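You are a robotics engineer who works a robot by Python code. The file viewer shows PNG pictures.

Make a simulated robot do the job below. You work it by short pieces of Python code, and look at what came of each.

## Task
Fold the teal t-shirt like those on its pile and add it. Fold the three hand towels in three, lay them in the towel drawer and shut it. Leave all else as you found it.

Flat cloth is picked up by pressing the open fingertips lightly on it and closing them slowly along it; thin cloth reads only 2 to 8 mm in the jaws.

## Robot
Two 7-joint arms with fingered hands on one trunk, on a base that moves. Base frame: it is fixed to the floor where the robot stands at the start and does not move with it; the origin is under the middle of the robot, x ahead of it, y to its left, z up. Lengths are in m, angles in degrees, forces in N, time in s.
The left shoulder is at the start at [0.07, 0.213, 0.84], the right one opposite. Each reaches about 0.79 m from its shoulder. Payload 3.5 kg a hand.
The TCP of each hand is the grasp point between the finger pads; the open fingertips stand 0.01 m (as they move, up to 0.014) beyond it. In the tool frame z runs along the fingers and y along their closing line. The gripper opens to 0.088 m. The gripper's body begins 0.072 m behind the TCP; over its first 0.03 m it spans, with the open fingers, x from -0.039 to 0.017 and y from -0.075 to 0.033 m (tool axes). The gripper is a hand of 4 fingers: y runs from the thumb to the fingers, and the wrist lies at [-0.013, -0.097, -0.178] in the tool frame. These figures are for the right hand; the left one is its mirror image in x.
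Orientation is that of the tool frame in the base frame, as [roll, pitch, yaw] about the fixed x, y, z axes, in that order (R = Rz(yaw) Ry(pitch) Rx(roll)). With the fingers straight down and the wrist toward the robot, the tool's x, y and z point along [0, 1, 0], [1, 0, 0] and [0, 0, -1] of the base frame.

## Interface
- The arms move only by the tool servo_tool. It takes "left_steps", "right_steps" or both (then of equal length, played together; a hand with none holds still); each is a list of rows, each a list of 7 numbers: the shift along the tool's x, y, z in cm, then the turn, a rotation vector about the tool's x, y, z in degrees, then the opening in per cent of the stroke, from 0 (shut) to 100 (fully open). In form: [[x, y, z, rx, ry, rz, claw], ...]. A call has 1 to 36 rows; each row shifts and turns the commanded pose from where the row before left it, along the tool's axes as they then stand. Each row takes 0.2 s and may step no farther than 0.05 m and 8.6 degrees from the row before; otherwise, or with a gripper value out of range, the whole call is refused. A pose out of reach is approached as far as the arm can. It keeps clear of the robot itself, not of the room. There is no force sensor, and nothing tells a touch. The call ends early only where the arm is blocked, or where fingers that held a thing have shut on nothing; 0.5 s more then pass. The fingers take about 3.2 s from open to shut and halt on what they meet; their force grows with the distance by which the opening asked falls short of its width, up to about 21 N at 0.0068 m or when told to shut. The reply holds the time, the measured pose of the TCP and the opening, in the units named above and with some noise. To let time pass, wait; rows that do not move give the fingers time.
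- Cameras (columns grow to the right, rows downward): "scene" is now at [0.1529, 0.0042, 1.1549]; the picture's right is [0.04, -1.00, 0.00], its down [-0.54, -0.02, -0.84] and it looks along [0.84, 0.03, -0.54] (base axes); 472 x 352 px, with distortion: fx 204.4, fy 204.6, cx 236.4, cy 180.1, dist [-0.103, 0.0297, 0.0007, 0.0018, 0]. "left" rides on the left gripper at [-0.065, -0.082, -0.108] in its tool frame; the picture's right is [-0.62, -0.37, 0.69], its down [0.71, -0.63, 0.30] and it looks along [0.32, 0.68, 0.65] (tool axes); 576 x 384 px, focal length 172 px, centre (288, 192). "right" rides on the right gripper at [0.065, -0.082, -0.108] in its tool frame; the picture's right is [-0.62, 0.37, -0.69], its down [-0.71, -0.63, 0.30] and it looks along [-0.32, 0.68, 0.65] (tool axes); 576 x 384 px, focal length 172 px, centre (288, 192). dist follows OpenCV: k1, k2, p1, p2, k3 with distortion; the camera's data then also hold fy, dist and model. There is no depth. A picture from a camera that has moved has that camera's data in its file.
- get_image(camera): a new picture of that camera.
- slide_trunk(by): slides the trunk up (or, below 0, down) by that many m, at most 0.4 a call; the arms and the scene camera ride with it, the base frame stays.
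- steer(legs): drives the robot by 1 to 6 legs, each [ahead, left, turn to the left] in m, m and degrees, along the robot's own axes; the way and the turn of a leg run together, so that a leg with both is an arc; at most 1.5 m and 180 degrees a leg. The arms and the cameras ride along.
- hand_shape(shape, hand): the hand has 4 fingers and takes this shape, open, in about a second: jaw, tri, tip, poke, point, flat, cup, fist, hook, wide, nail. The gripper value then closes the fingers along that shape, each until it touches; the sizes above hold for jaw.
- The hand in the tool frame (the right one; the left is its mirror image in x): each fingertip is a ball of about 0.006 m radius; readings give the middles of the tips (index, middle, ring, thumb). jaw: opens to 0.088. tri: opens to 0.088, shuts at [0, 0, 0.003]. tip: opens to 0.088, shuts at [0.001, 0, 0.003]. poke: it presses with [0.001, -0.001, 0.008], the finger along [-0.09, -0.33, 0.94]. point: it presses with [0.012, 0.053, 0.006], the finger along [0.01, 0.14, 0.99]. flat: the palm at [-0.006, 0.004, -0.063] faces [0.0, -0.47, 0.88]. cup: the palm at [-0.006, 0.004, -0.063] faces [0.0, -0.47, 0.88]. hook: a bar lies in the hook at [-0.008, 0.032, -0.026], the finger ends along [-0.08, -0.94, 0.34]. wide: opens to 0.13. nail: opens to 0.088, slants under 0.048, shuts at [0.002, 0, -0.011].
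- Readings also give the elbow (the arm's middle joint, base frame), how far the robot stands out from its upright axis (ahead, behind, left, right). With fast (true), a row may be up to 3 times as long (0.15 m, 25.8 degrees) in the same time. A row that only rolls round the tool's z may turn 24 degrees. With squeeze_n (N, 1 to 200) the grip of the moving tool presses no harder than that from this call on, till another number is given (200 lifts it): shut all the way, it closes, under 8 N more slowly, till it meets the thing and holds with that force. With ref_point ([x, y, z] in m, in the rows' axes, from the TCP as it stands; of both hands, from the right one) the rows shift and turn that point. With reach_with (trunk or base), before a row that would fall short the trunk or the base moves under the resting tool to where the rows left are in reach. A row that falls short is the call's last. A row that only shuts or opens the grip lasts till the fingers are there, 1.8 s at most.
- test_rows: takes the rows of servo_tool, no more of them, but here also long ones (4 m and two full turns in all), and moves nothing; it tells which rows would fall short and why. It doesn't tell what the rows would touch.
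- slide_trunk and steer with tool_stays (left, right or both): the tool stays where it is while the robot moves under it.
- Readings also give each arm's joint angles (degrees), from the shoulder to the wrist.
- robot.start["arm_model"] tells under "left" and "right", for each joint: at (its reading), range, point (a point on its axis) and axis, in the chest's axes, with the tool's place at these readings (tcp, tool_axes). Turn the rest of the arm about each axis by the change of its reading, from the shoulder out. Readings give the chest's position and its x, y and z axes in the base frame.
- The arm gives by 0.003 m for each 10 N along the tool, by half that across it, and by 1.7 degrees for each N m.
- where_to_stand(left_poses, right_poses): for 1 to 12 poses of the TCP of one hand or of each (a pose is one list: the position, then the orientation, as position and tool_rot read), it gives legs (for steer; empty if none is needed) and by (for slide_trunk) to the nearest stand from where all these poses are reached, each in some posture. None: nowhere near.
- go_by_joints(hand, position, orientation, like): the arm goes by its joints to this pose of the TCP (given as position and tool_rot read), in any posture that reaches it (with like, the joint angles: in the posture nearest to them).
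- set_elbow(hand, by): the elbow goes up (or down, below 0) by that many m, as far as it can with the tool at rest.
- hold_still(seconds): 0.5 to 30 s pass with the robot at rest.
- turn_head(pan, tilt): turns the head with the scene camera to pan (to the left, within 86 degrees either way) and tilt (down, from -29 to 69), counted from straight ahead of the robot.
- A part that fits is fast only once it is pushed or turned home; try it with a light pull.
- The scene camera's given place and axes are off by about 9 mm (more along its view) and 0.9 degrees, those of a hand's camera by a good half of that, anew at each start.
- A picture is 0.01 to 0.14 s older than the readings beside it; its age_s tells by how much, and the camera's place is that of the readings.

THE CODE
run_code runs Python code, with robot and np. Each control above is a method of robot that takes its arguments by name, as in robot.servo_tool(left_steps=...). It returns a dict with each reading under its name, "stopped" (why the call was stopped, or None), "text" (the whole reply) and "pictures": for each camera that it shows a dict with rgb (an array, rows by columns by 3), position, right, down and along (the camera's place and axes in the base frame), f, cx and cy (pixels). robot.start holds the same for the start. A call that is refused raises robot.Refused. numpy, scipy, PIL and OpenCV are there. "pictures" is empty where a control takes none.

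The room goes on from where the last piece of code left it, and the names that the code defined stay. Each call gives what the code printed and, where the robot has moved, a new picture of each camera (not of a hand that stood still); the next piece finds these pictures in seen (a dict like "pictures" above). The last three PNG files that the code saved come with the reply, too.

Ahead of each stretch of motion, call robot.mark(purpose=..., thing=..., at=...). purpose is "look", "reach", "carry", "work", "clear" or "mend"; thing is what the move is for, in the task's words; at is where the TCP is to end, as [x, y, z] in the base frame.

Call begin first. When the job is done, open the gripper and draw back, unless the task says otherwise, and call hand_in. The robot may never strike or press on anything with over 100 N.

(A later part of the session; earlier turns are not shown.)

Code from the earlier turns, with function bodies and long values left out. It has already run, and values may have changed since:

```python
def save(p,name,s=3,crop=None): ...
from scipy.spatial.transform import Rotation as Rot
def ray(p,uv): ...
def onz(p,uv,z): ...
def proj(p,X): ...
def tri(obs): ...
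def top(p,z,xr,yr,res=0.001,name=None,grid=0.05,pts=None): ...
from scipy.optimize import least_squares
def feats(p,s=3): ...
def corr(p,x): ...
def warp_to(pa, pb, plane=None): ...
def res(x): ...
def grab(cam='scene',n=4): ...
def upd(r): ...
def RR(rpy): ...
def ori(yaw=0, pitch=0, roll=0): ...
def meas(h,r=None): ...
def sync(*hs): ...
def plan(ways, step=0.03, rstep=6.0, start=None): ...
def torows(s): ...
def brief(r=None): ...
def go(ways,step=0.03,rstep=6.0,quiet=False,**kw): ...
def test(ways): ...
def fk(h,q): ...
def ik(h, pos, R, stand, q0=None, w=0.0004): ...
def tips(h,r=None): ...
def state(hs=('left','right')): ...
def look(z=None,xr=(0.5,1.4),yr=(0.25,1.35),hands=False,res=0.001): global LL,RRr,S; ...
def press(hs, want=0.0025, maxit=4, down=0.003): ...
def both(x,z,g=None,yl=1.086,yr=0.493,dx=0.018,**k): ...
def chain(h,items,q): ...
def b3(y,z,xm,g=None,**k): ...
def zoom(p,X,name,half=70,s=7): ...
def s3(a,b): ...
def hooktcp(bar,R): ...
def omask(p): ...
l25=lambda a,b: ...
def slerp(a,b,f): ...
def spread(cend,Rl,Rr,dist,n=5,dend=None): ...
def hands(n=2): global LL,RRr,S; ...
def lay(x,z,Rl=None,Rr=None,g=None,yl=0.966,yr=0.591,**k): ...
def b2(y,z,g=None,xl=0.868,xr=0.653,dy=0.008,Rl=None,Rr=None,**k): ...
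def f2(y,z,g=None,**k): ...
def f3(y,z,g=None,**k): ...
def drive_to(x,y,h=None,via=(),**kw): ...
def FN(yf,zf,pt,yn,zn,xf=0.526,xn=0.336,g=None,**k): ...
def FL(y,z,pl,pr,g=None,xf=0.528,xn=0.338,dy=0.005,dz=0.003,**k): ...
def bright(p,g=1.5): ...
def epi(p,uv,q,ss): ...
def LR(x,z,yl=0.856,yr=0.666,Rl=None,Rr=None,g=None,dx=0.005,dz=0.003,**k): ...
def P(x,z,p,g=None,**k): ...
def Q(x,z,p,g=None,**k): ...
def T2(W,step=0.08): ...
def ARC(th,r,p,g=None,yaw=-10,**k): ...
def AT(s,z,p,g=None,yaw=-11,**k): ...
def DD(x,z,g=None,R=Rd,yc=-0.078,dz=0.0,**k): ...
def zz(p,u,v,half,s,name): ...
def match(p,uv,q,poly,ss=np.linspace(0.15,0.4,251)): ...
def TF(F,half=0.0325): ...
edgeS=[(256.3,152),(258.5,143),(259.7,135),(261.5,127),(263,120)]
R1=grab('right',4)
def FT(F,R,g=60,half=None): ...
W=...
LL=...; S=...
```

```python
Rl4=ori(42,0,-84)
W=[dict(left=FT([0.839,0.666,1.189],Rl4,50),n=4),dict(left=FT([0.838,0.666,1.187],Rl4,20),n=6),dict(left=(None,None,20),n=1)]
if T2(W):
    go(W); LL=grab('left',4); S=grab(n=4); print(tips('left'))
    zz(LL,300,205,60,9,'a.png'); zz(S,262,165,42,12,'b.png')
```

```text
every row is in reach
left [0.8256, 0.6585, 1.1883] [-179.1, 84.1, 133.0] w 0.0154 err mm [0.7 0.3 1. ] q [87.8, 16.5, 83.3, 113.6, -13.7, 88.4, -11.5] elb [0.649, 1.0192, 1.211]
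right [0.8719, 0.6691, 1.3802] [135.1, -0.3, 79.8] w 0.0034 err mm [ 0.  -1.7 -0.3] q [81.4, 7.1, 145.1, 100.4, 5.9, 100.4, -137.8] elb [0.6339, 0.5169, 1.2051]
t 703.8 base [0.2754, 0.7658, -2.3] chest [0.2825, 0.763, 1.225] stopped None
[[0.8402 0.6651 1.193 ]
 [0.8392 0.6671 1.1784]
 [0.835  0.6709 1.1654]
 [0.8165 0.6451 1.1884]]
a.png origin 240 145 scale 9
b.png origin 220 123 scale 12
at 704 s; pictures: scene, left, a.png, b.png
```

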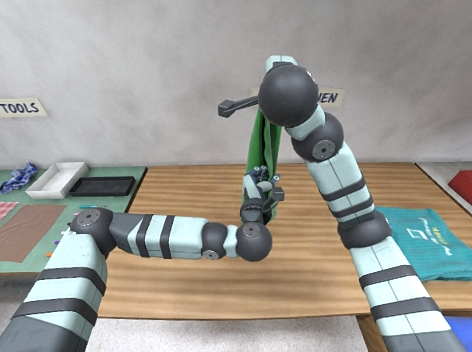

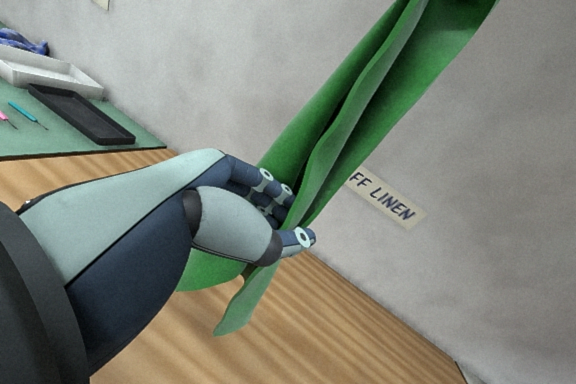

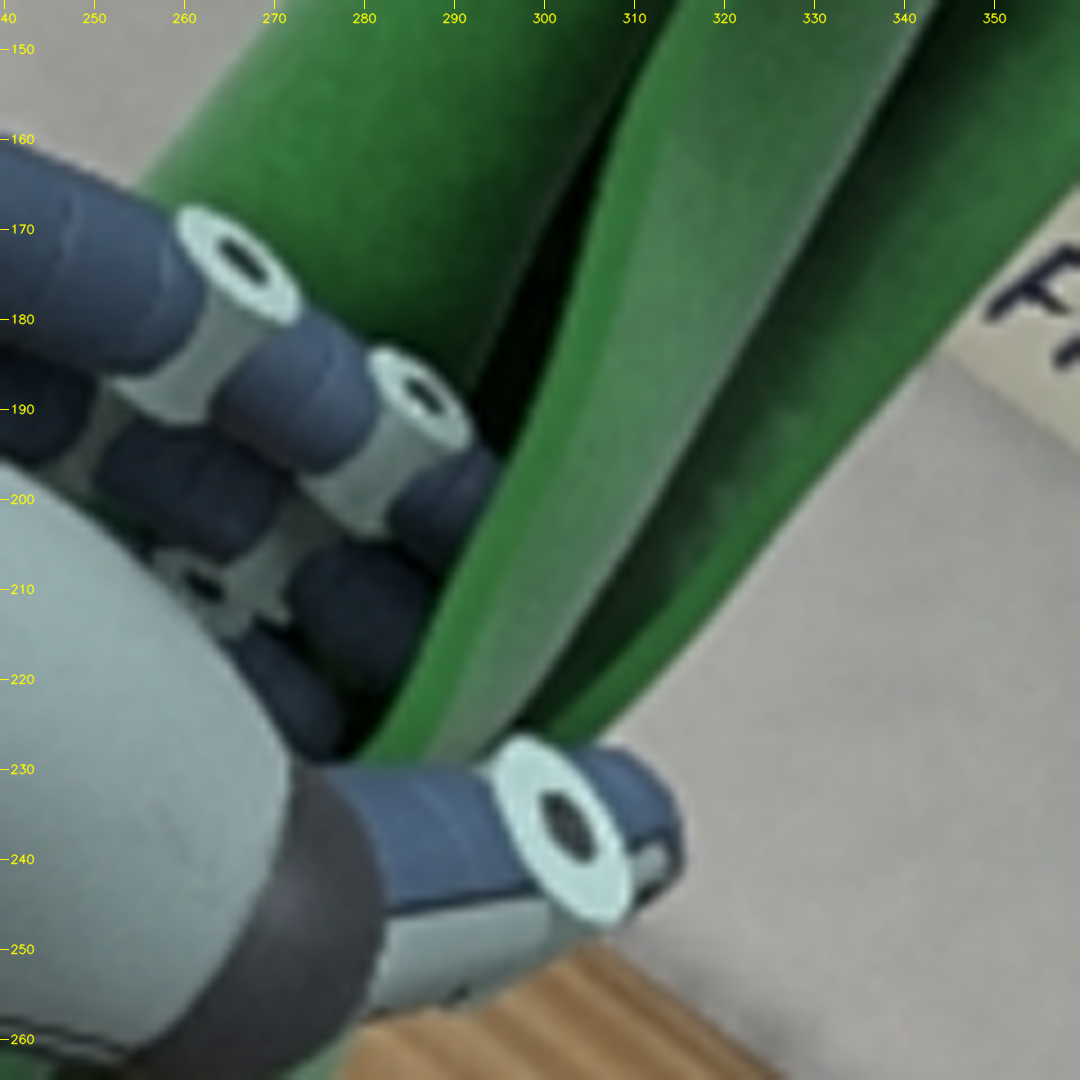

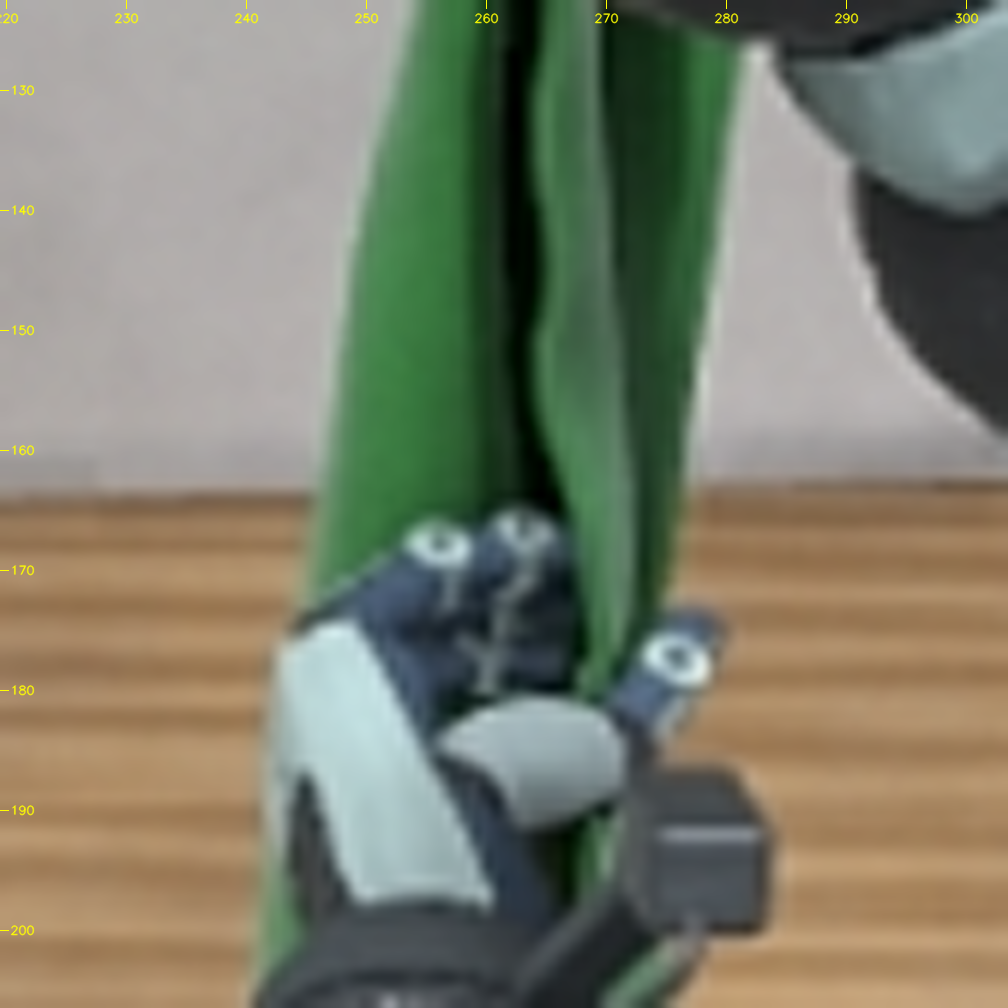

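```python
a4=Rl4.apply([0,0,1])
go([dict(left=FT(np.array([0.836,0.665,1.187])+0.005*a4,Rl4,0,half=0.008),n=5),dict(left=(None,None,0),n=3)])
LL=grab('left',4); S=grab(n=4); print(tips('left'))
zz(LL,300,205,60,9,'a.png'); zz(S,262,165,42,12,'b.png');
```

```text
left [0.8316, 0.6586, 1.1884] [-179.1, 84.1, 133.0] w 0.0062 err mm [0.2 0.4 1.6] q [87.3, 16.6, 83.9, 112.5, -13.6, 87.2, -12.0] elb [0.648, 1.019, 1.2091]
right [0.8719, 0.669, 1.3802] [135.1, -0.3, 79.8] w 0.0034 err mm [ 0.  -1.8 -0.3] q [81.4, 7.1, 145.1, 100.4, 5.9, 100.4, -137.8] elb [0.6339, 0.5169, 1.2051]
t 707.1 base [0.2754, 0.7658, -2.3] chest [0.2825, 0.763, 1.225] stopped None
[[0.8393 0.6614 1.1947]
 [0.838  0.6635 1.1792]
 [0.8325 0.6633 1.1656]
 [0.8292 0.6552 1.1893]]
a.png origin 240 145 scale 9
b.png origin 220 123 scale 12
at 708 s; pictures: scene, left, a.png, b.png
```

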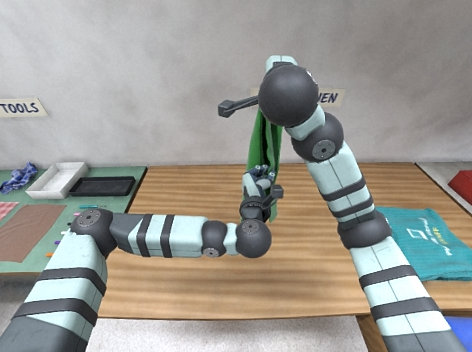

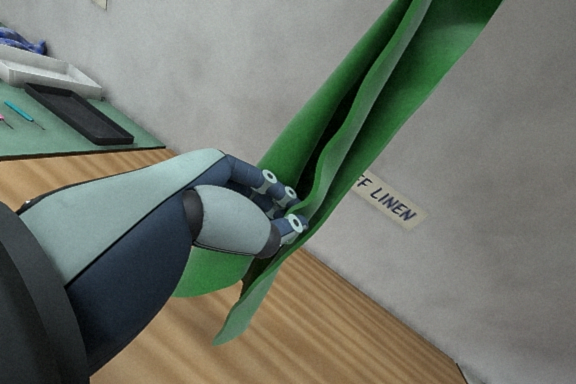

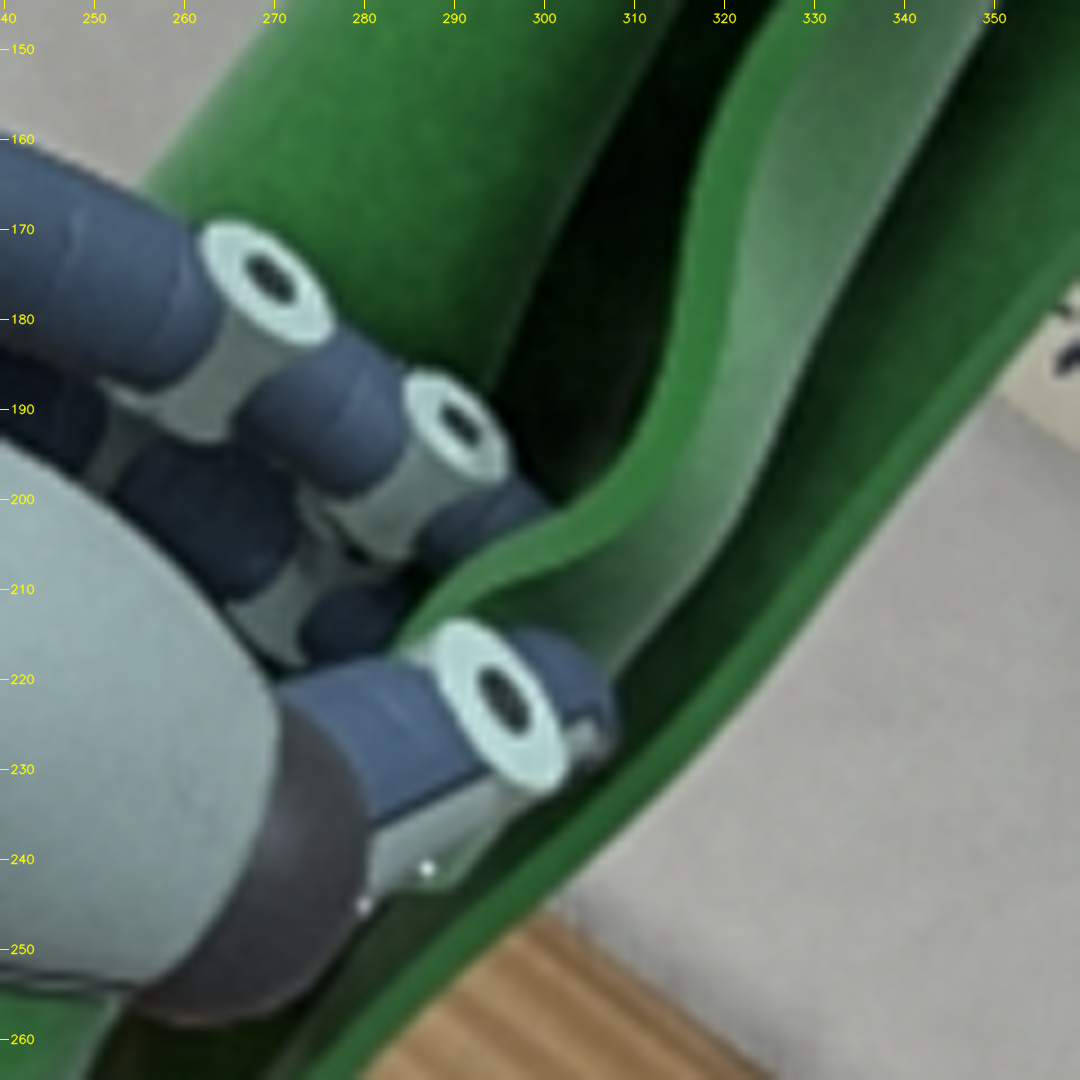

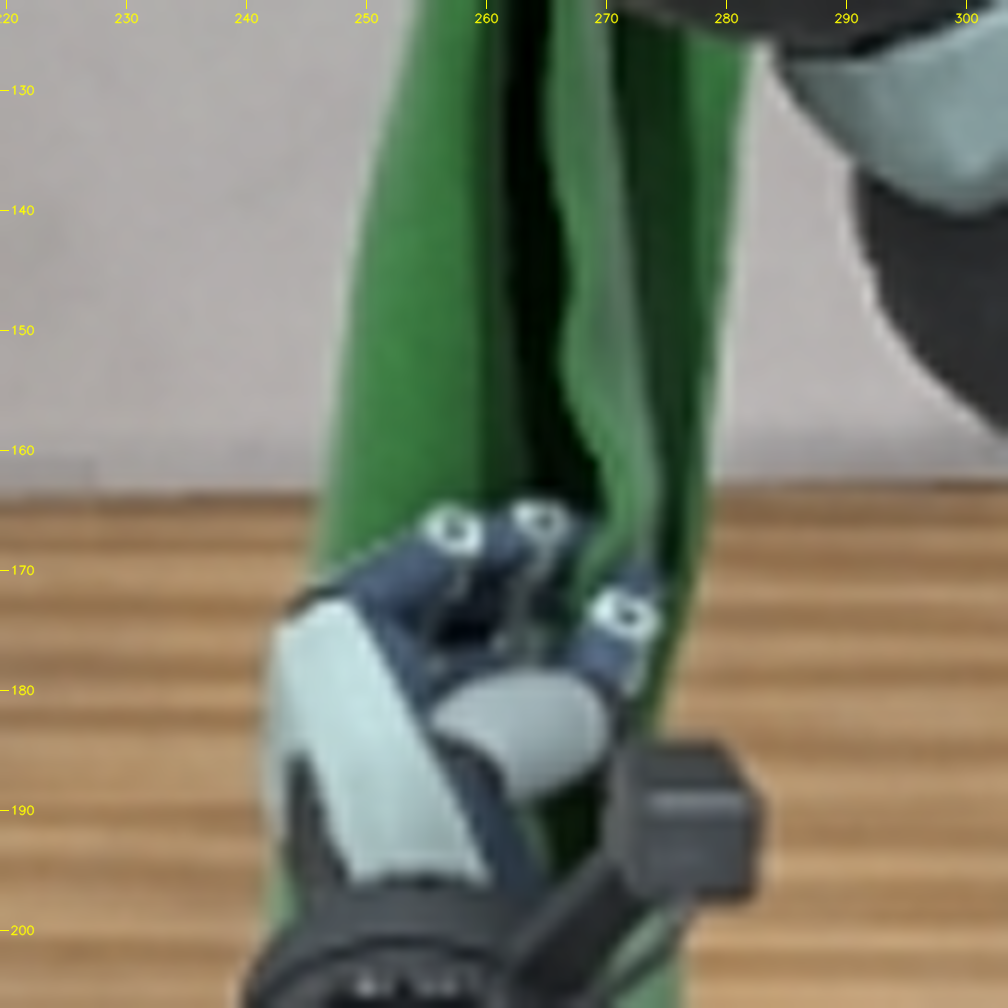

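```python
robot.mark(purpose='work',thing='green hand towel',at=[0.94,0.67,1.30])
W=spread([0.935,0.775,1.30],ori(0,36,0),ori(0,40,0),0.203,n=6)
for w in W: w['rstep']=6; w['step']=0.025
if T2(W):
    go(W); hands(3)
```

```text
right hand would fall short: row 15 (row 15: joint 3, 7 at its end (1 is at the shoulder); short by 0.007 m and 1.0 degrees; another posture of the arm reaches the last pose; with reach_with the robot looks for a place from which the rows are in reach)
at 708 s; pictures: scene
```

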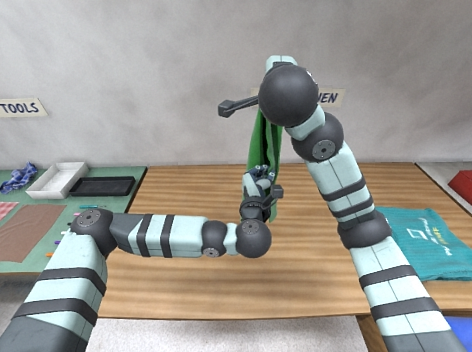

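```python
yl,yr=0.878,0.672
def P(x,z,p,g=None,yawr=0,**k): return LR(x,z,yl,yr,ori(0,p,0),ori(yawr,p,0),g,dx=0.005,dz=0.0,**k)
for c,pr_,yw in [([0.93,0.775,1.30],46,0),([0.93,0.775,1.29],42,-6),([0.93,0.775,1.28],44,0),([0.92,0.775,1.29],48,0)]:
    W=spread(c,ori(0,38,0),ori(yw,pr_,0),0.203,n=6)
    print(c,pr_,yw,end=' ')
    T2(W+[P(0.955,1.245,42),P(0.94,1.21,38),P(0.885,1.165,30),P(0.79,1.07,14),P(0.665,0.942,-2),P(0.70,0.908,-4),P(0.765,0.82,-6),P(0.85,0.82,0),P(0.945,0.81,0)])
```

```text
[0.93, 0.775, 1.3] 46 0 right hand would fall short: row 9 (row 9: joint 3, 5 at its end (1 is at the shoulder); short by 0.017 m and 2.0 degrees; another posture of the arm reaches the last pose; with reach_with the robot looks for a place from which the rows are in reach)
[0.93, 0.775, 1.29] 42 -6 right hand would fall short: row 9 (row 9: joint 3, 5 at its end (1 is at the shoulder); short by 0.017 m and 2.0 degrees; another posture of the arm reaches the last pose; with reach_with the robot looks for a place from which the rows are in reach)
[0.93, 0.775, 1.28] 44 0 right hand would fall short: row 7 (row 7: joint 3, 7 at its end (1 is at the shoulder); short by 0.023 m and 1.0 degrees; another posture of the arm reaches the last pose; with reach_with the robot looks for a place from which the rows are in reach)
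[0.92, 0.775, 1.29] 48 0 right hand would fall short: row 9 (row 9: joint 3, 5 at its end (1 is at the shoulder); short by 0.017 m and 2.0 degrees; another posture of the arm reaches the last pose; with reach_with the robot looks for a place from which the rows are in reach)
at 710 s; pictures: scene
```

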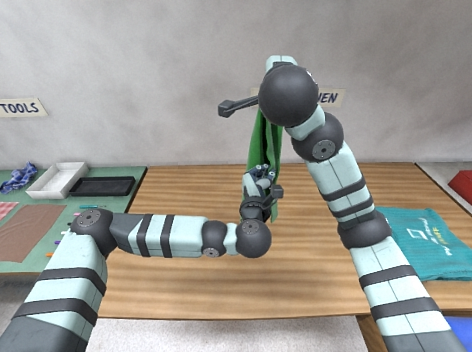

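```python
r=upd(robot.set_elbow(hand='right',by=0.12)); brief()
W=spread([0.93,0.775,1.30],ori(0,38,0),ori(0,42,0),0.203,n=6)
T2(W+[P(0.955,1.245,42),P(0.94,1.21,38),P(0.885,1.165,30),P(0.79,1.07,14),P(0.665,0.942,-2),P(0.70,0.908,-4),P(0.765,0.82,-6),P(0.85,0.82,0),P(0.945,0.81,0)])
```

```text
left [0.8316, 0.6588, 1.1884] [-179.1, 84.1, 133.0] w 0.0025 err mm [0.2 0.6 1.6] q [87.5, 16.6, 83.5, 112.5, -13.7, 87.2, -11.6] elb [0.649, 1.0192, 1.2109]
right [0.8722, 0.6685, 1.3809] [134.9, -0.3, 79.8] w 0.0034 err mm [ 0.3 -2.3  0.4] q [89.9, 12.2, 124.3, 97.7, -45.5, 102.2, -169.1] elb [0.6321, 0.4981, 1.2431]
t 710.9 base [0.2754, 0.7658, -2.3] chest [0.2825, 0.7632, 1.2266] stopped None
right hand would fall short: row 6, 7 (row 6: joint 3, 7 at its end (1 is at the shoulder); short by 0.012 m and 2.0 degrees; another posture of the arm reaches the last pose; with reach_with the robot looks for a place from which the rows are in reach)
at 711 s; pictures: scene
```

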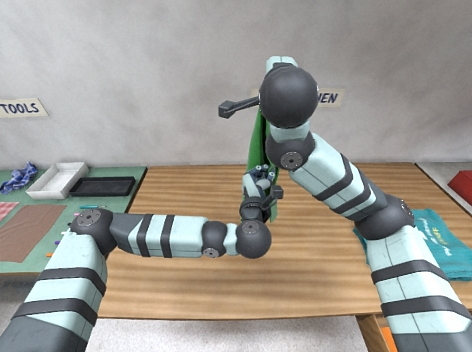

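```python
LL=grab('left',3); zz(LL,300,205,60,9,'a.png')
for c,pr_,yw in [([0.945,0.765,1.30],42,10),([0.945,0.765,1.30],45,15),([0.95,0.75,1.30],42,8)]:
    yl,yr=c[1]+0.103,c[1]-0.103
    W=spread(c,ori(0,38,0),ori(yw,pr_,0),0.203,n=6)
    print(c,pr_,yw,end=' ')
    T2(W+[P(0.955,1.245,42,yawr=yw),P(0.94,1.21,38,yawr=yw),P(0.885,1.165,30,yawr=yw),P(0.79,1.07,14,yawr=yw),P(0.665,0.942,-2,yawr=yw),P(0.70,0.908,-4,yawr=yw/2),P(0.765,0.82,-6),P(0.85,0.82,0),P(0.945,0.81,0)],step=0.05)
```

```text
a.png origin 240 145 scale 9
[0.945, 0.765, 1.3] 42 10 right hand would fall short: row 3, 4, 5, 6, 7, 8, 9, 10, 11, 12, 13, 14, 15, 23, 24, 25 (row 3: joint 3, 7 at its end (1 is at the shoulder); short by 0.017 m and 4.0 degrees; another posture of the arm reaches the last pose; with reach_with the robot looks f
[0.945, 0.765, 1.3] 45 15 right hand would fall short: row 2, 3, 4, 5, 6, 7, 8, 9, 10, 11, 12, 13, 14, 15, 16, 17, 18, 23, 24, 25 (row 2: joint 3, 7 at its end (1 is at the shoulder); short by 0.005 m and 1.0 degrees; another posture of the arm reaches the last pose; with reach_with th
[0.95, 0.75, 1.3] 42 8 right hand would fall short: row 3, 4, 5, 6, 7, 8, 9, 10, 11, 12, 13, 14, 15, 22, 23, 24, 25, 26 (row 3: joint 3, 7 at its end (1 is at the shoulder); short by 0.018 m and 4.0 degrees; another posture of the arm reaches the last pose; with reach_with the robot
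at 711 s; pictures: scene, a.png
```

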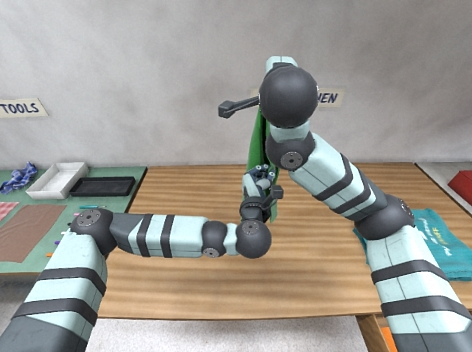

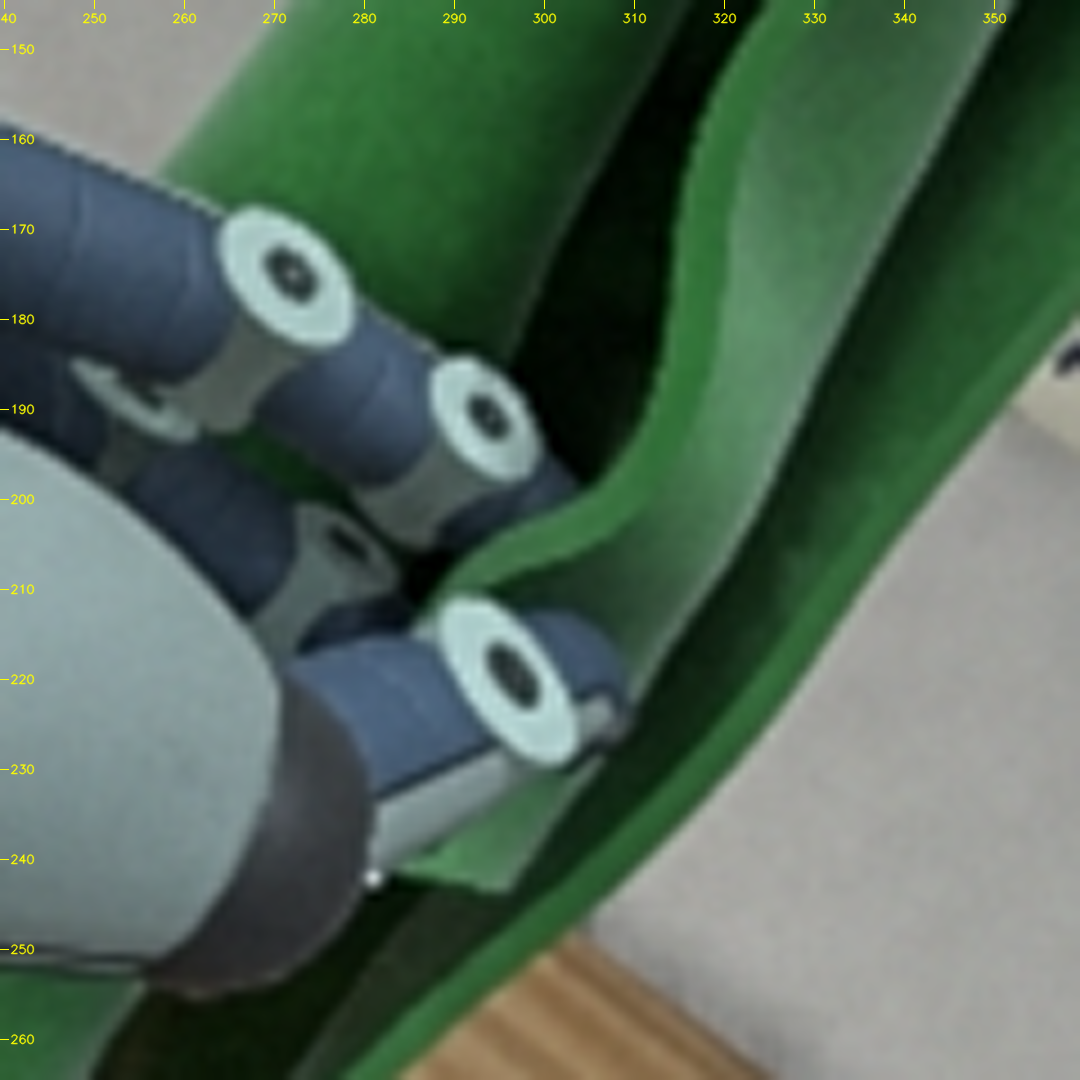

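```python
stand=(0.2754,0.7658,-2.3,1.226)
def ik5(h,pos,R,q5,q0):
    Rb=Rot.from_euler('z',stand[2],degrees=True); p=Rb.inv().apply(np.array(pos)-[stand[0],stand[1],stand[3]]); Rt=(Rb.inv()*R).as_matrix()
    def f(q):
        a,b,_=fk(h,q); return np.concatenate([(a-p),Rot.from_matrix(Rt.T@b).as_rotvec()*0.2,[(q[4]-q5)*0.001]])
    s=least_squares(f,np.array(q0,float)); return s.x.round(0),round(float(np.linalg.norm(s.fun[:6])),4)
q0=[81,7,145,100,6,100,-138]
for pos,p in [([0.872,0.67,1.38],45),([0.93,0.67,1.30],42),([0.95,0.67,1.245],42),([0.885,0.67,1.165],30),([0.79,0.67,1.07],14),([0.665,0.67,0.942],-2),([0.765,0.67,0.82],-6)]:
    print(pos,p)
    for yw,rl in [(0,0),(-10,0),(0,10),(0,-10),(-10,10)]:
        print('    ',yw,rl,ik5('right',pos,ori(yw,p,rl),0,q0))
```

```text
[0.872, 0.67, 1.38] 45
     0 0 (array([  74.,    1.,  157.,  102.,    0.,   93., -157.]), 0.0)
     -10 0 (array([  81.,    8.,  143.,   99.,    0.,   98., -142.]), 0.0)
     0 10 (array([  69.,   -8.,  170.,  103.,    0.,   90., -167.]), 0.0)
     0 -10 (array([  80.,    7.,  144.,   99.,    0.,   97., -151.]), 0.0)
     -10 10 (array([  74.,    4.,  154.,  102.,   -0.,   93., -147.]), 0.0)
[0.93, 0.67, 1.3] 42
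     0 0 (array([  66.,    4.,  153.,   95.,    0.,   81., -153.]), 0.0)
     -10 0 (array([  75.,   11.,  137.,   92.,    0.,   87., -135.]), 0.0)
     0 10 (array([  60.,   -7.,  170.,   96.,   -0.,   77., -167.]), 0.0)
     0 -10 (array([  74.,   10.,  139.,   92.,   -0.,   85., -144.]), 0.0)
     -10 10 (array([  67.,    7.,  150.,   95.,   -0.,   81., -142.]), 0.0)
[0.95, 0.67, 1.245] 42
     0 0 (array([  62.,    9.,  148.,   93.,    0.,   73., -147.]), 0.0)
     -10 0 (array([  73.,   15.,  130.,   90.,   -0.,   81., -127.]), 0.0)
     0 10 (array([  53.,   -6.,  169.,   94.,   -0.,   69., -167.]), 0.0)
     0 -10 (array([  72.,   15.,  131.,   91.,    0.,   79., -136.]), 0.0)
     -10 10 (array([  63.,   12.,  143.,   94.,    0.,   74., -134.]), 0.0)
[0.885, 0.67, 1.165] 30
     0 0 (array([  49.,    8.,  150.,  107.,    0.,   87., -150.]), 0.0)
     -10 0 (array([  59.,   15.,  136.,  105.,    0.,   94., -131.]), 0.0)
     0 10 (array([  42.,   -5.,  167.,  109.,   -0.,   83., -165.]), 0.0)
     0 -10 (array([  59.,   14.,  136.,  105.,    0.,   93., -141.]), 0.0)
     -10 10 (array([  50.,   11.,  148.,  108.,   -0.,   87., -138.]), 0.0)
[0.79, 0.67, 1.07] 14
     0 0 (array([  34.,    8.,  151.,  122.,    0.,  103., -151.]), 0.0)
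     -10 0 (array([  41.,   14.,  140.,  120.,   -0.,  108., -134.]), 0.0)
     0 10 (array([  26.,   -3.,  164.,  124.,    0.,   98., -162.]), 0.0)
     0 -10 (array([  43.,   14.,  138.,  119.,   -0.,  108., -144.]), 0.0)
     -10 10 (array([  33.,    9.,  151.,  123.,   -0.,  101., -139.]), 0.0)
[0.665, 0.67, 0.942] -2
     0 0 (array([  12.,   17.,  143.,  134.,    0.,  105., -142.]), 0.0)
     -10 0 (array([  19.,   21.,  135.,  133.,   -0.,  111., -125.]), 0.0)
     0 10 (array([   0.,    5.,  158.,  136.,   -0.,   99., -155.]), 0.0)
     0 -10 (array([  24.,   21.,  130.,  131.,    0.,  113., -135.]), 0.0)
     -10 10 (array([   8.,   16.,  147.,  136.,    0.,  102., -132.]), 0.0)
[0.765, 0.67, 0.82] -6
     0 0 (array([  15.,    8.,  149.,   98.,   -0.,   80., -150.]), 0.0)
     -10 0 (array([  20.,   13.,  141.,   98.,    0.,   83., -133.]), 0.0)
     0 10 (array([   7.,   -5.,  168.,  100.,    0.,   76., -166.]), 0.0)
     0 -10 (array([  24.,   14.,  134.,   96.,   -0.,   85., -141.]), 0.0)
     -10 10 (array([  11.,    6.,  155.,  100.,    0.,   77., -142.]), 0.0)
at 711 s; pictures: none, as the robot has not moved
```

```python
def P(x,z,p,g=None,yawr=-9,rollr=-5,dx=0.006,**k): return LR(x,z,yl,yr,ori(0,p,0),ori(yawr,p,rollr),g,dx=dx,dz=0.0,**k)
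c=[0.93,0.765,1.30]; yl,yr=c[1]+0.103,c[1]-0.103
W=spread(c,ori(0,38,0),ori(-10,42,-5),0.203,n=6)
ok=T2(W+[P(0.955,1.245,42),P(0.94,1.21,38),P(0.885,1.165,30),P(0.79,1.07,14),P(0.665,0.942,-2,yawr=-5,rollr=-3),P(0.70,0.908,-4,yawr=-4,rollr=-2),P(0.765,0.82,-6,yawr=-3,rollr=0),P(0.85,0.82,0,yawr=-3,rollr=0),P(0.945,0.81,0,yawr=-2,rollr=0)],step=0.05)
if ok:
    robot.mark(purpose='work',thing='green hand towel',at=[0.93,0.665,1.30])
    for w in W: w['rstep']=6; w['step']=0.025
    go(W); hands(3)
```

```text
right hand would fall short: row 23 (row 23: joint 3, 7 at its end (1 is at the shoulder); short by 0.012 m and 1.0 degrees; another posture of the arm reaches the last pose; with reach_with the robot looks for a place from which the rows are in reach)
at 711 s; pictures: scene
```

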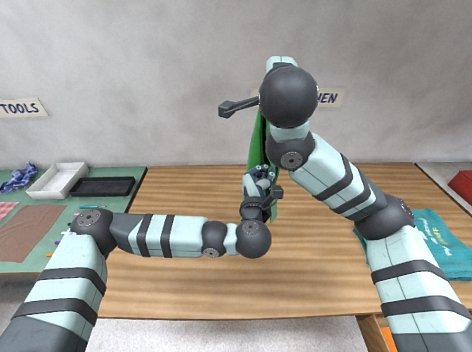

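```python
for w in W: w['rstep']=6; w['step']=0.025
if T2(W):
    robot.mark(purpose='work',thing='green hand towel',at=[0.93,0.665,1.30])
    go(W); hands(3)
```

```text
every row is in reach
left [0.9326, 0.8676, 1.3014] [142.1, 0.0, 90.2] w 0.0014 err mm [0.1 1.1 1.4] q [117.7, 30.6, 95.6, 91.2, 69.9, 41.2, -37.6] elb [0.5972, 1.0899, 1.3532]
right [0.9267, 0.6622, 1.3002] [138.0, 3.6, 76.7] w 0.0034 err mm [-0.8 -1.3  0.2] q [80.0, 12.3, 124.9, 92.1, -30.0, 92.4, -156.4] elb [0.6299, 0.4968, 1.1909]
t 716.8 base [0.2754, 0.7658, -2.3] chest [0.2828, 0.7637, 1.2258] stopped None
at 718 s; pictures: scene, right, left, s.png, h.png
```

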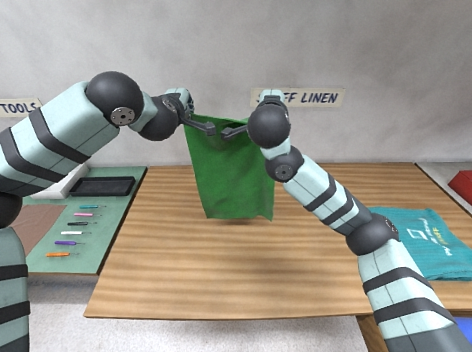

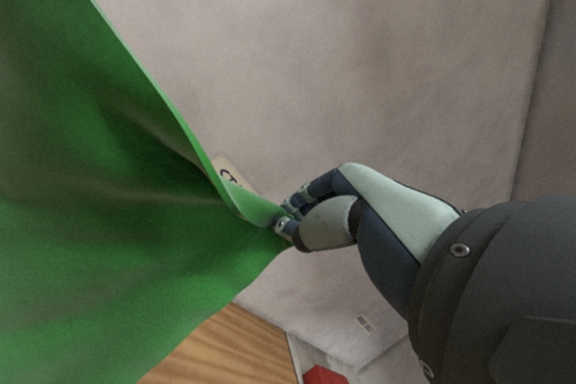

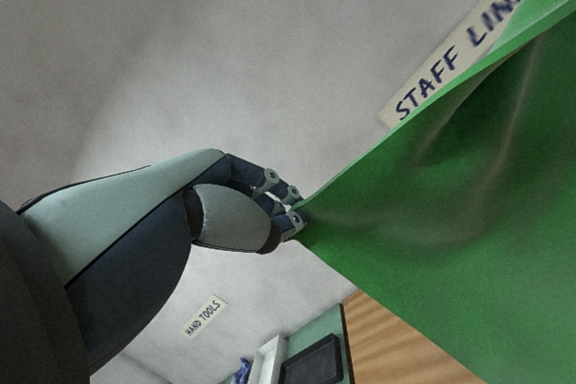

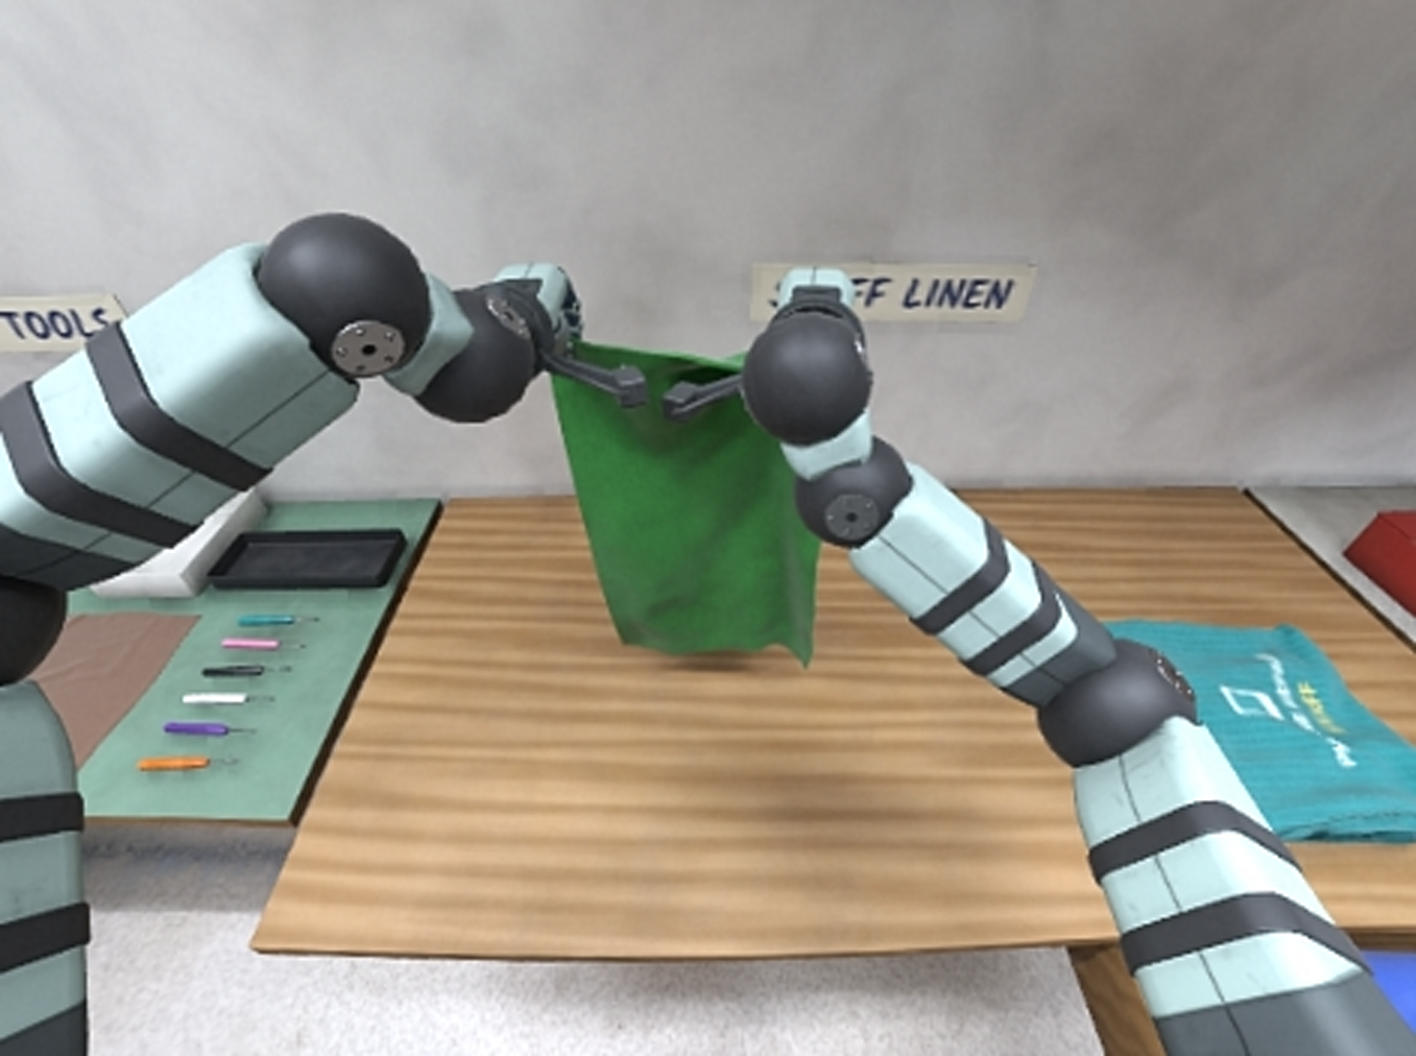

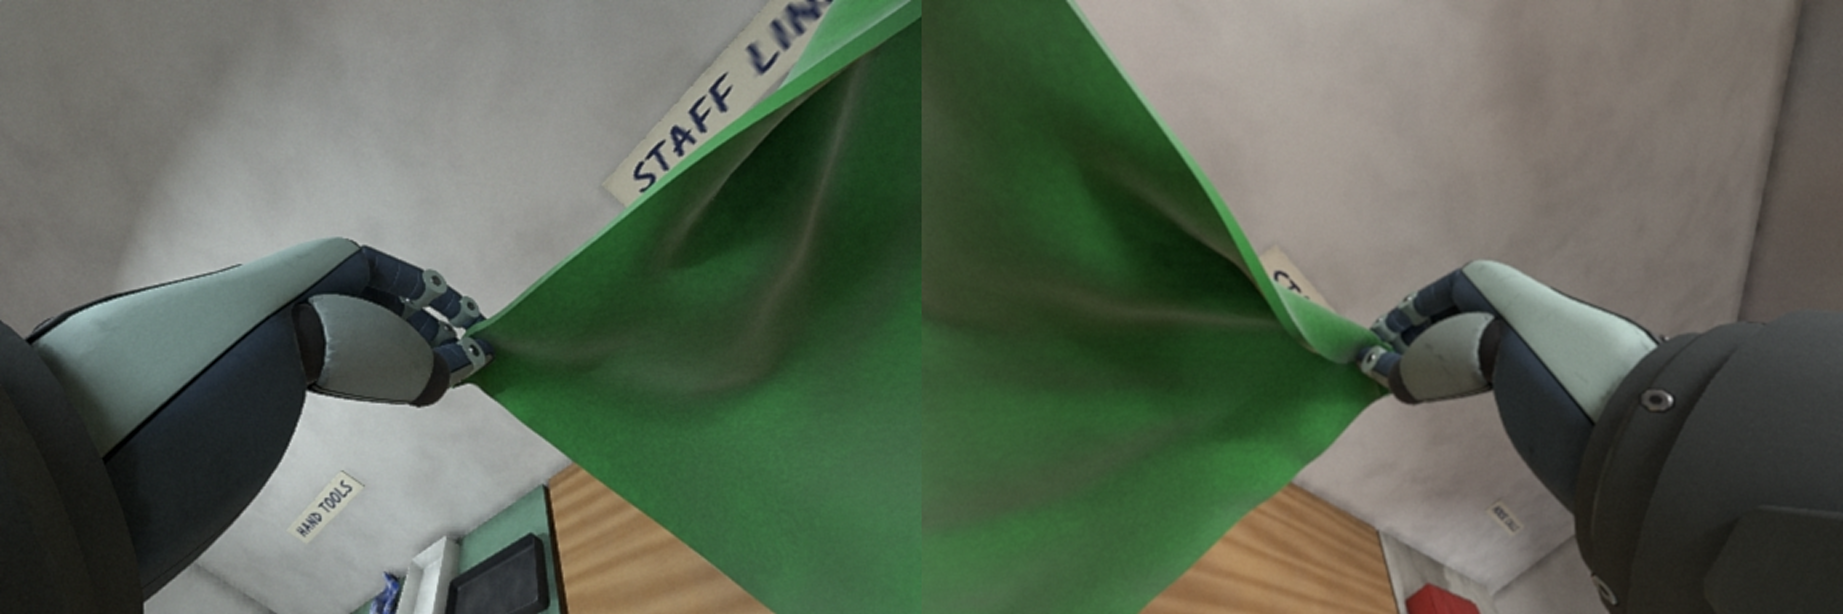

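```python
S=grab(n=4); zz(S,238,190,50,10,'a.png')
for uv in [(207.5,214.5),(235,218),(269,222)]:
    print([np.round(onz(S,uv,z)[0],3).tolist() for z in (0.87,0.89,0.91)])
yl,yr=0.871,0.660
for yw,rl in [(-6,-4),(-8,-3),(-5,-6)]:
    print(yw,rl,end=' ')
    T2([P(0.96,1.25,42),P(0.94,1.205,38),P(0.885,1.16,30),P(0.79,1.07,14),P(0.667,0.942,-2,yawr=yw,rollr=rl),P(0.70,0.908,-4,yawr=yw,rollr=rl),P(0.77,0.82,-6,yawr=yw,rollr=rl),P(0.85,0.82,0,yawr=-3,rollr=0),P(0.945,0.81,0,yawr=-2,rollr=0)],step=0.03)
```

```text
a.png origin 188 140 scale 10
[[0.953, 0.86, 0.87], [0.937, 0.856, 0.89], [0.921, 0.853, 0.91]]
[[0.93, 0.75, 0.87], [0.915, 0.75, 0.89], [0.9, 0.75, 0.91]]
[[0.904, 0.619, 0.87], [0.89, 0.623, 0.89], [0.875, 0.627, 0.91]]
-6 -4 every row is in reach
-8 -3 every row is in reach
-5 -6 every row is in reach
at 720 s; pictures: scene, a.png
```

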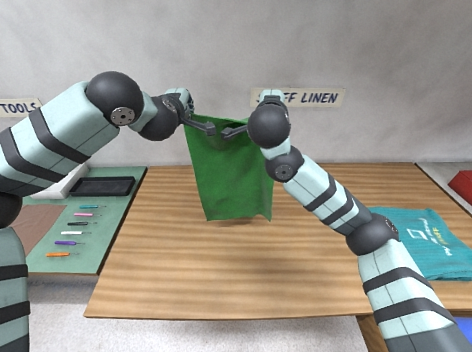

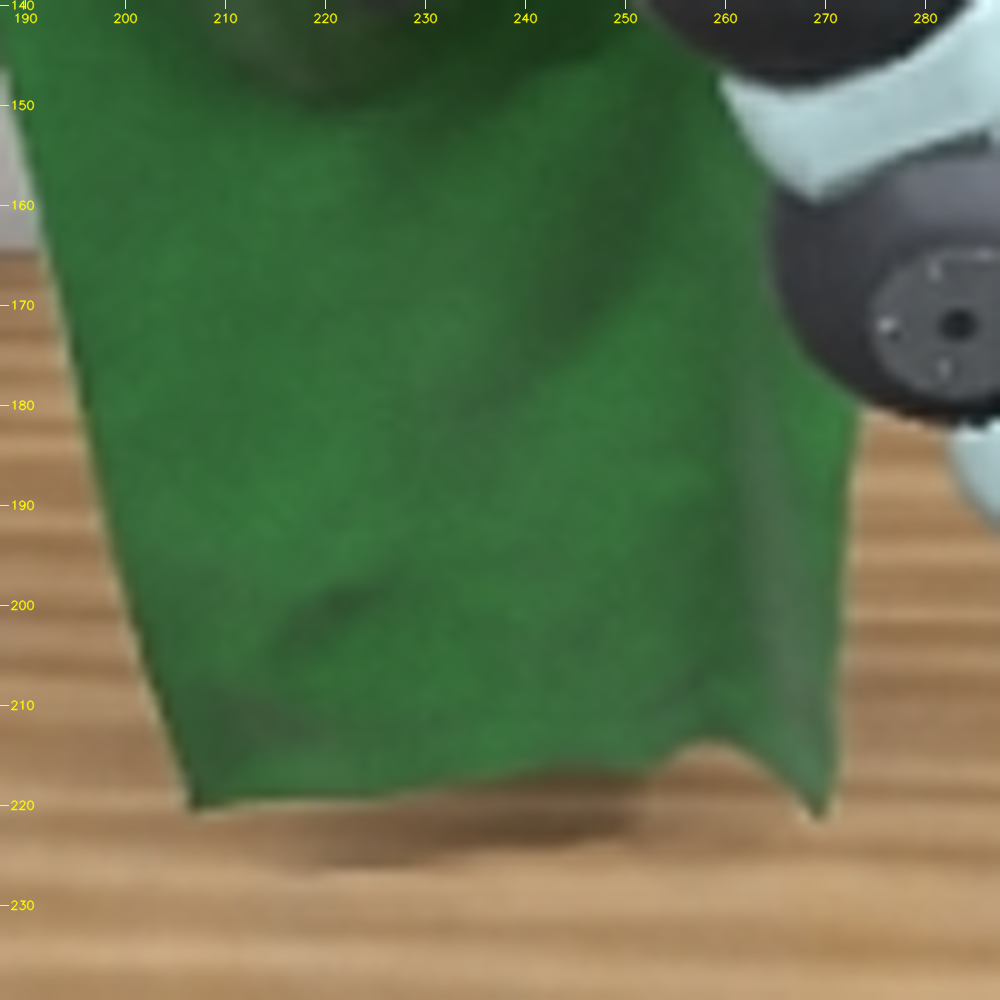

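```python
def P2(x,z,p,g=None,yawr=-8,rollr=-5,dx=0.008,dzl=0.012,yawl=0,pl=None,**k):
    return dict(left=([x+dx,yl,z+dzl],ori(yawl,p if pl is None else pl,0),g),right=([x,yr,z],ori(yawr,p,rollr),g),**k)
for x0,p0,yw,rl in [(0.70,20,-8,-5),(0.70,30,0,-10),(0.72,10,0,-10),(0.72,20,5,-15),(0.72,35,10,-15)]:
    print(x0,p0,yw,rl,end=' ')
    T2([P2(x0,1.25,p0,yawr=yw,rollr=rl),P2(x0+0.02,1.205,p0,yawr=yw,rollr=rl),P2(x0+0.06,1.16,p0,yawr=yw,rollr=rl),P2(x0+0.145,1.06,20),P2(x0+0.267,0.938,20),P2(x0+0.23,0.905,22),P2(x0+0.17,0.828,25)],step=0.04)
```

```text
0.7 20 -8 -5 right hand would fall short: row 3, 4, 5, 6, 18, 19 (row 3: joint 6 at its end (1 is at the shoulder); short by 0.01 m and 1.0 degrees; another posture of the arm reaches the last pose; with reach_with the robot looks for a place from which the rows are in rea
0.7 30 0 -10 right hand would fall short: row 4, 5, 6, 19 (row 4: joint 6 at its end (1 is at the shoulder); short by 0.027 m and 2.0 degrees; another posture of the arm reaches the last pose; with reach_with the robot looks for a place from which the rows are in reach)
0.72 10 0 -10 right hand would fall short: row 3, 4, 5, 6, 17, 18, 19 (row 3: joint 6 at its end (1 is at the shoulder); short by 0.01 m and 2.0 degrees; another posture of the arm reaches the last pose; with reach_with the robot looks for a place from which the rows are in
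0.72 20 5 -15 right hand would fall short: row 4, 5, 6, 18, 19 (row 4: joint 6 at its end (1 is at the shoulder); short by 0.03 m and 4.0 degrees; another posture of the arm reaches the last pose; with reach_with the robot looks for a place from which the rows are in reach)
0.72 35 10 -15 right hand would fall short: row 5, 6 (row 5: joint 6 at its end (1 is at the shoulder); short by 0.019 m and 2.0 degrees; another posture of the arm reaches the last pose; with reach_with the robot looks for a place from which the rows are in reach)
at 720 s; pictures: scene
```

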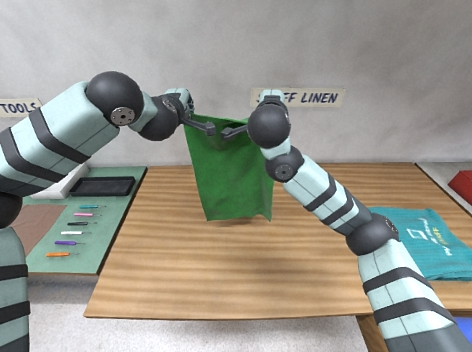

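```python
for x0,p0,yw,rl in [(0.76,42,0,-10),(0.76,45,-5,-6),(0.78,42,-5,-6),(0.75,45,5,-15)]:
    print(x0,p0,yw,rl,end=' ')
    T2([P2(x0,1.25,p0,yawr=yw,rollr=rl),P2(x0+0.02,1.205,p0,yawr=yw,rollr=rl),P2(x0+0.06,1.16,p0-3,yawr=yw,rollr=rl),P2(x0+0.145,1.06,38),P2(x0+0.267,0.938,38),P2(x0+0.23,0.905,34),P2(x0+0.17,0.828,25,yawr=-4,rollr=-2)],step=0.035)
```

```text
0.76 42 0 -10 every row is in reach
0.76 45 -5 -6 every row is in reach
0.78 42 -5 -6 every row is in reach
0.75 45 5 -15 every row is in reach
at 720 s; pictures: scene
```

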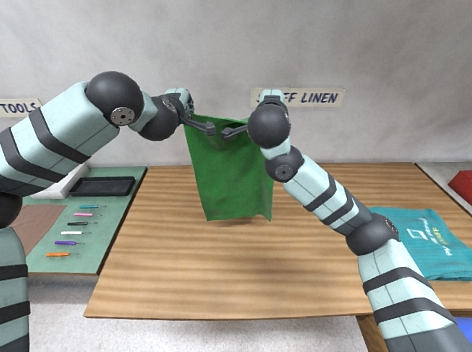

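```python
x0=0.75; yw,rl=2,-12
W=[P2(x0,1.245,45,yawr=yw,rollr=rl,n=11),P2(x0+0.025,1.203,45,yawr=yw,rollr=rl,step=0.018),P2(x0+0.07,1.155,42,yawr=yw,rollr=rl,step=0.025),P2(x0+0.155,1.06,38),P2(x0+0.272,0.94,38)]
if T2(W,step=0.035):
    robot.mark(purpose='work',thing='green hand towel',at=[x0+0.272,0.66,0.94])
    go(W); look(xr=(0.65,1.15),yr=(0.52,1.02),res=0.0006,hands=True)
```

```text
every row is in reach
left [1.0315, 0.8718, 0.953] [141.8, -0.1, 90.2] w 0.0014 err mm [1.5 0.8 1. ] q [99.8, -0.3, 17.5, 64.1, 12.7, 40.8, -7.0] elb [0.6511, 0.9521, 1.2488]
right [1.0227, 0.6604, 0.9394] [141.8, 3.9, 78.9] w 0.0034 err mm [ 0.7  0.4 -0.6] q [64.5, 8.7, 91.3, 51.6, -17.0, 51.2, -104.3] elb [0.6071, 0.5221, 1.0991]
t 726.6 base [0.2754, 0.7658, -2.3] chest [0.2833, 0.7635, 1.226] stopped None
at 727 s; pictures: scene, right, left, s.png, t.png, h.png
```

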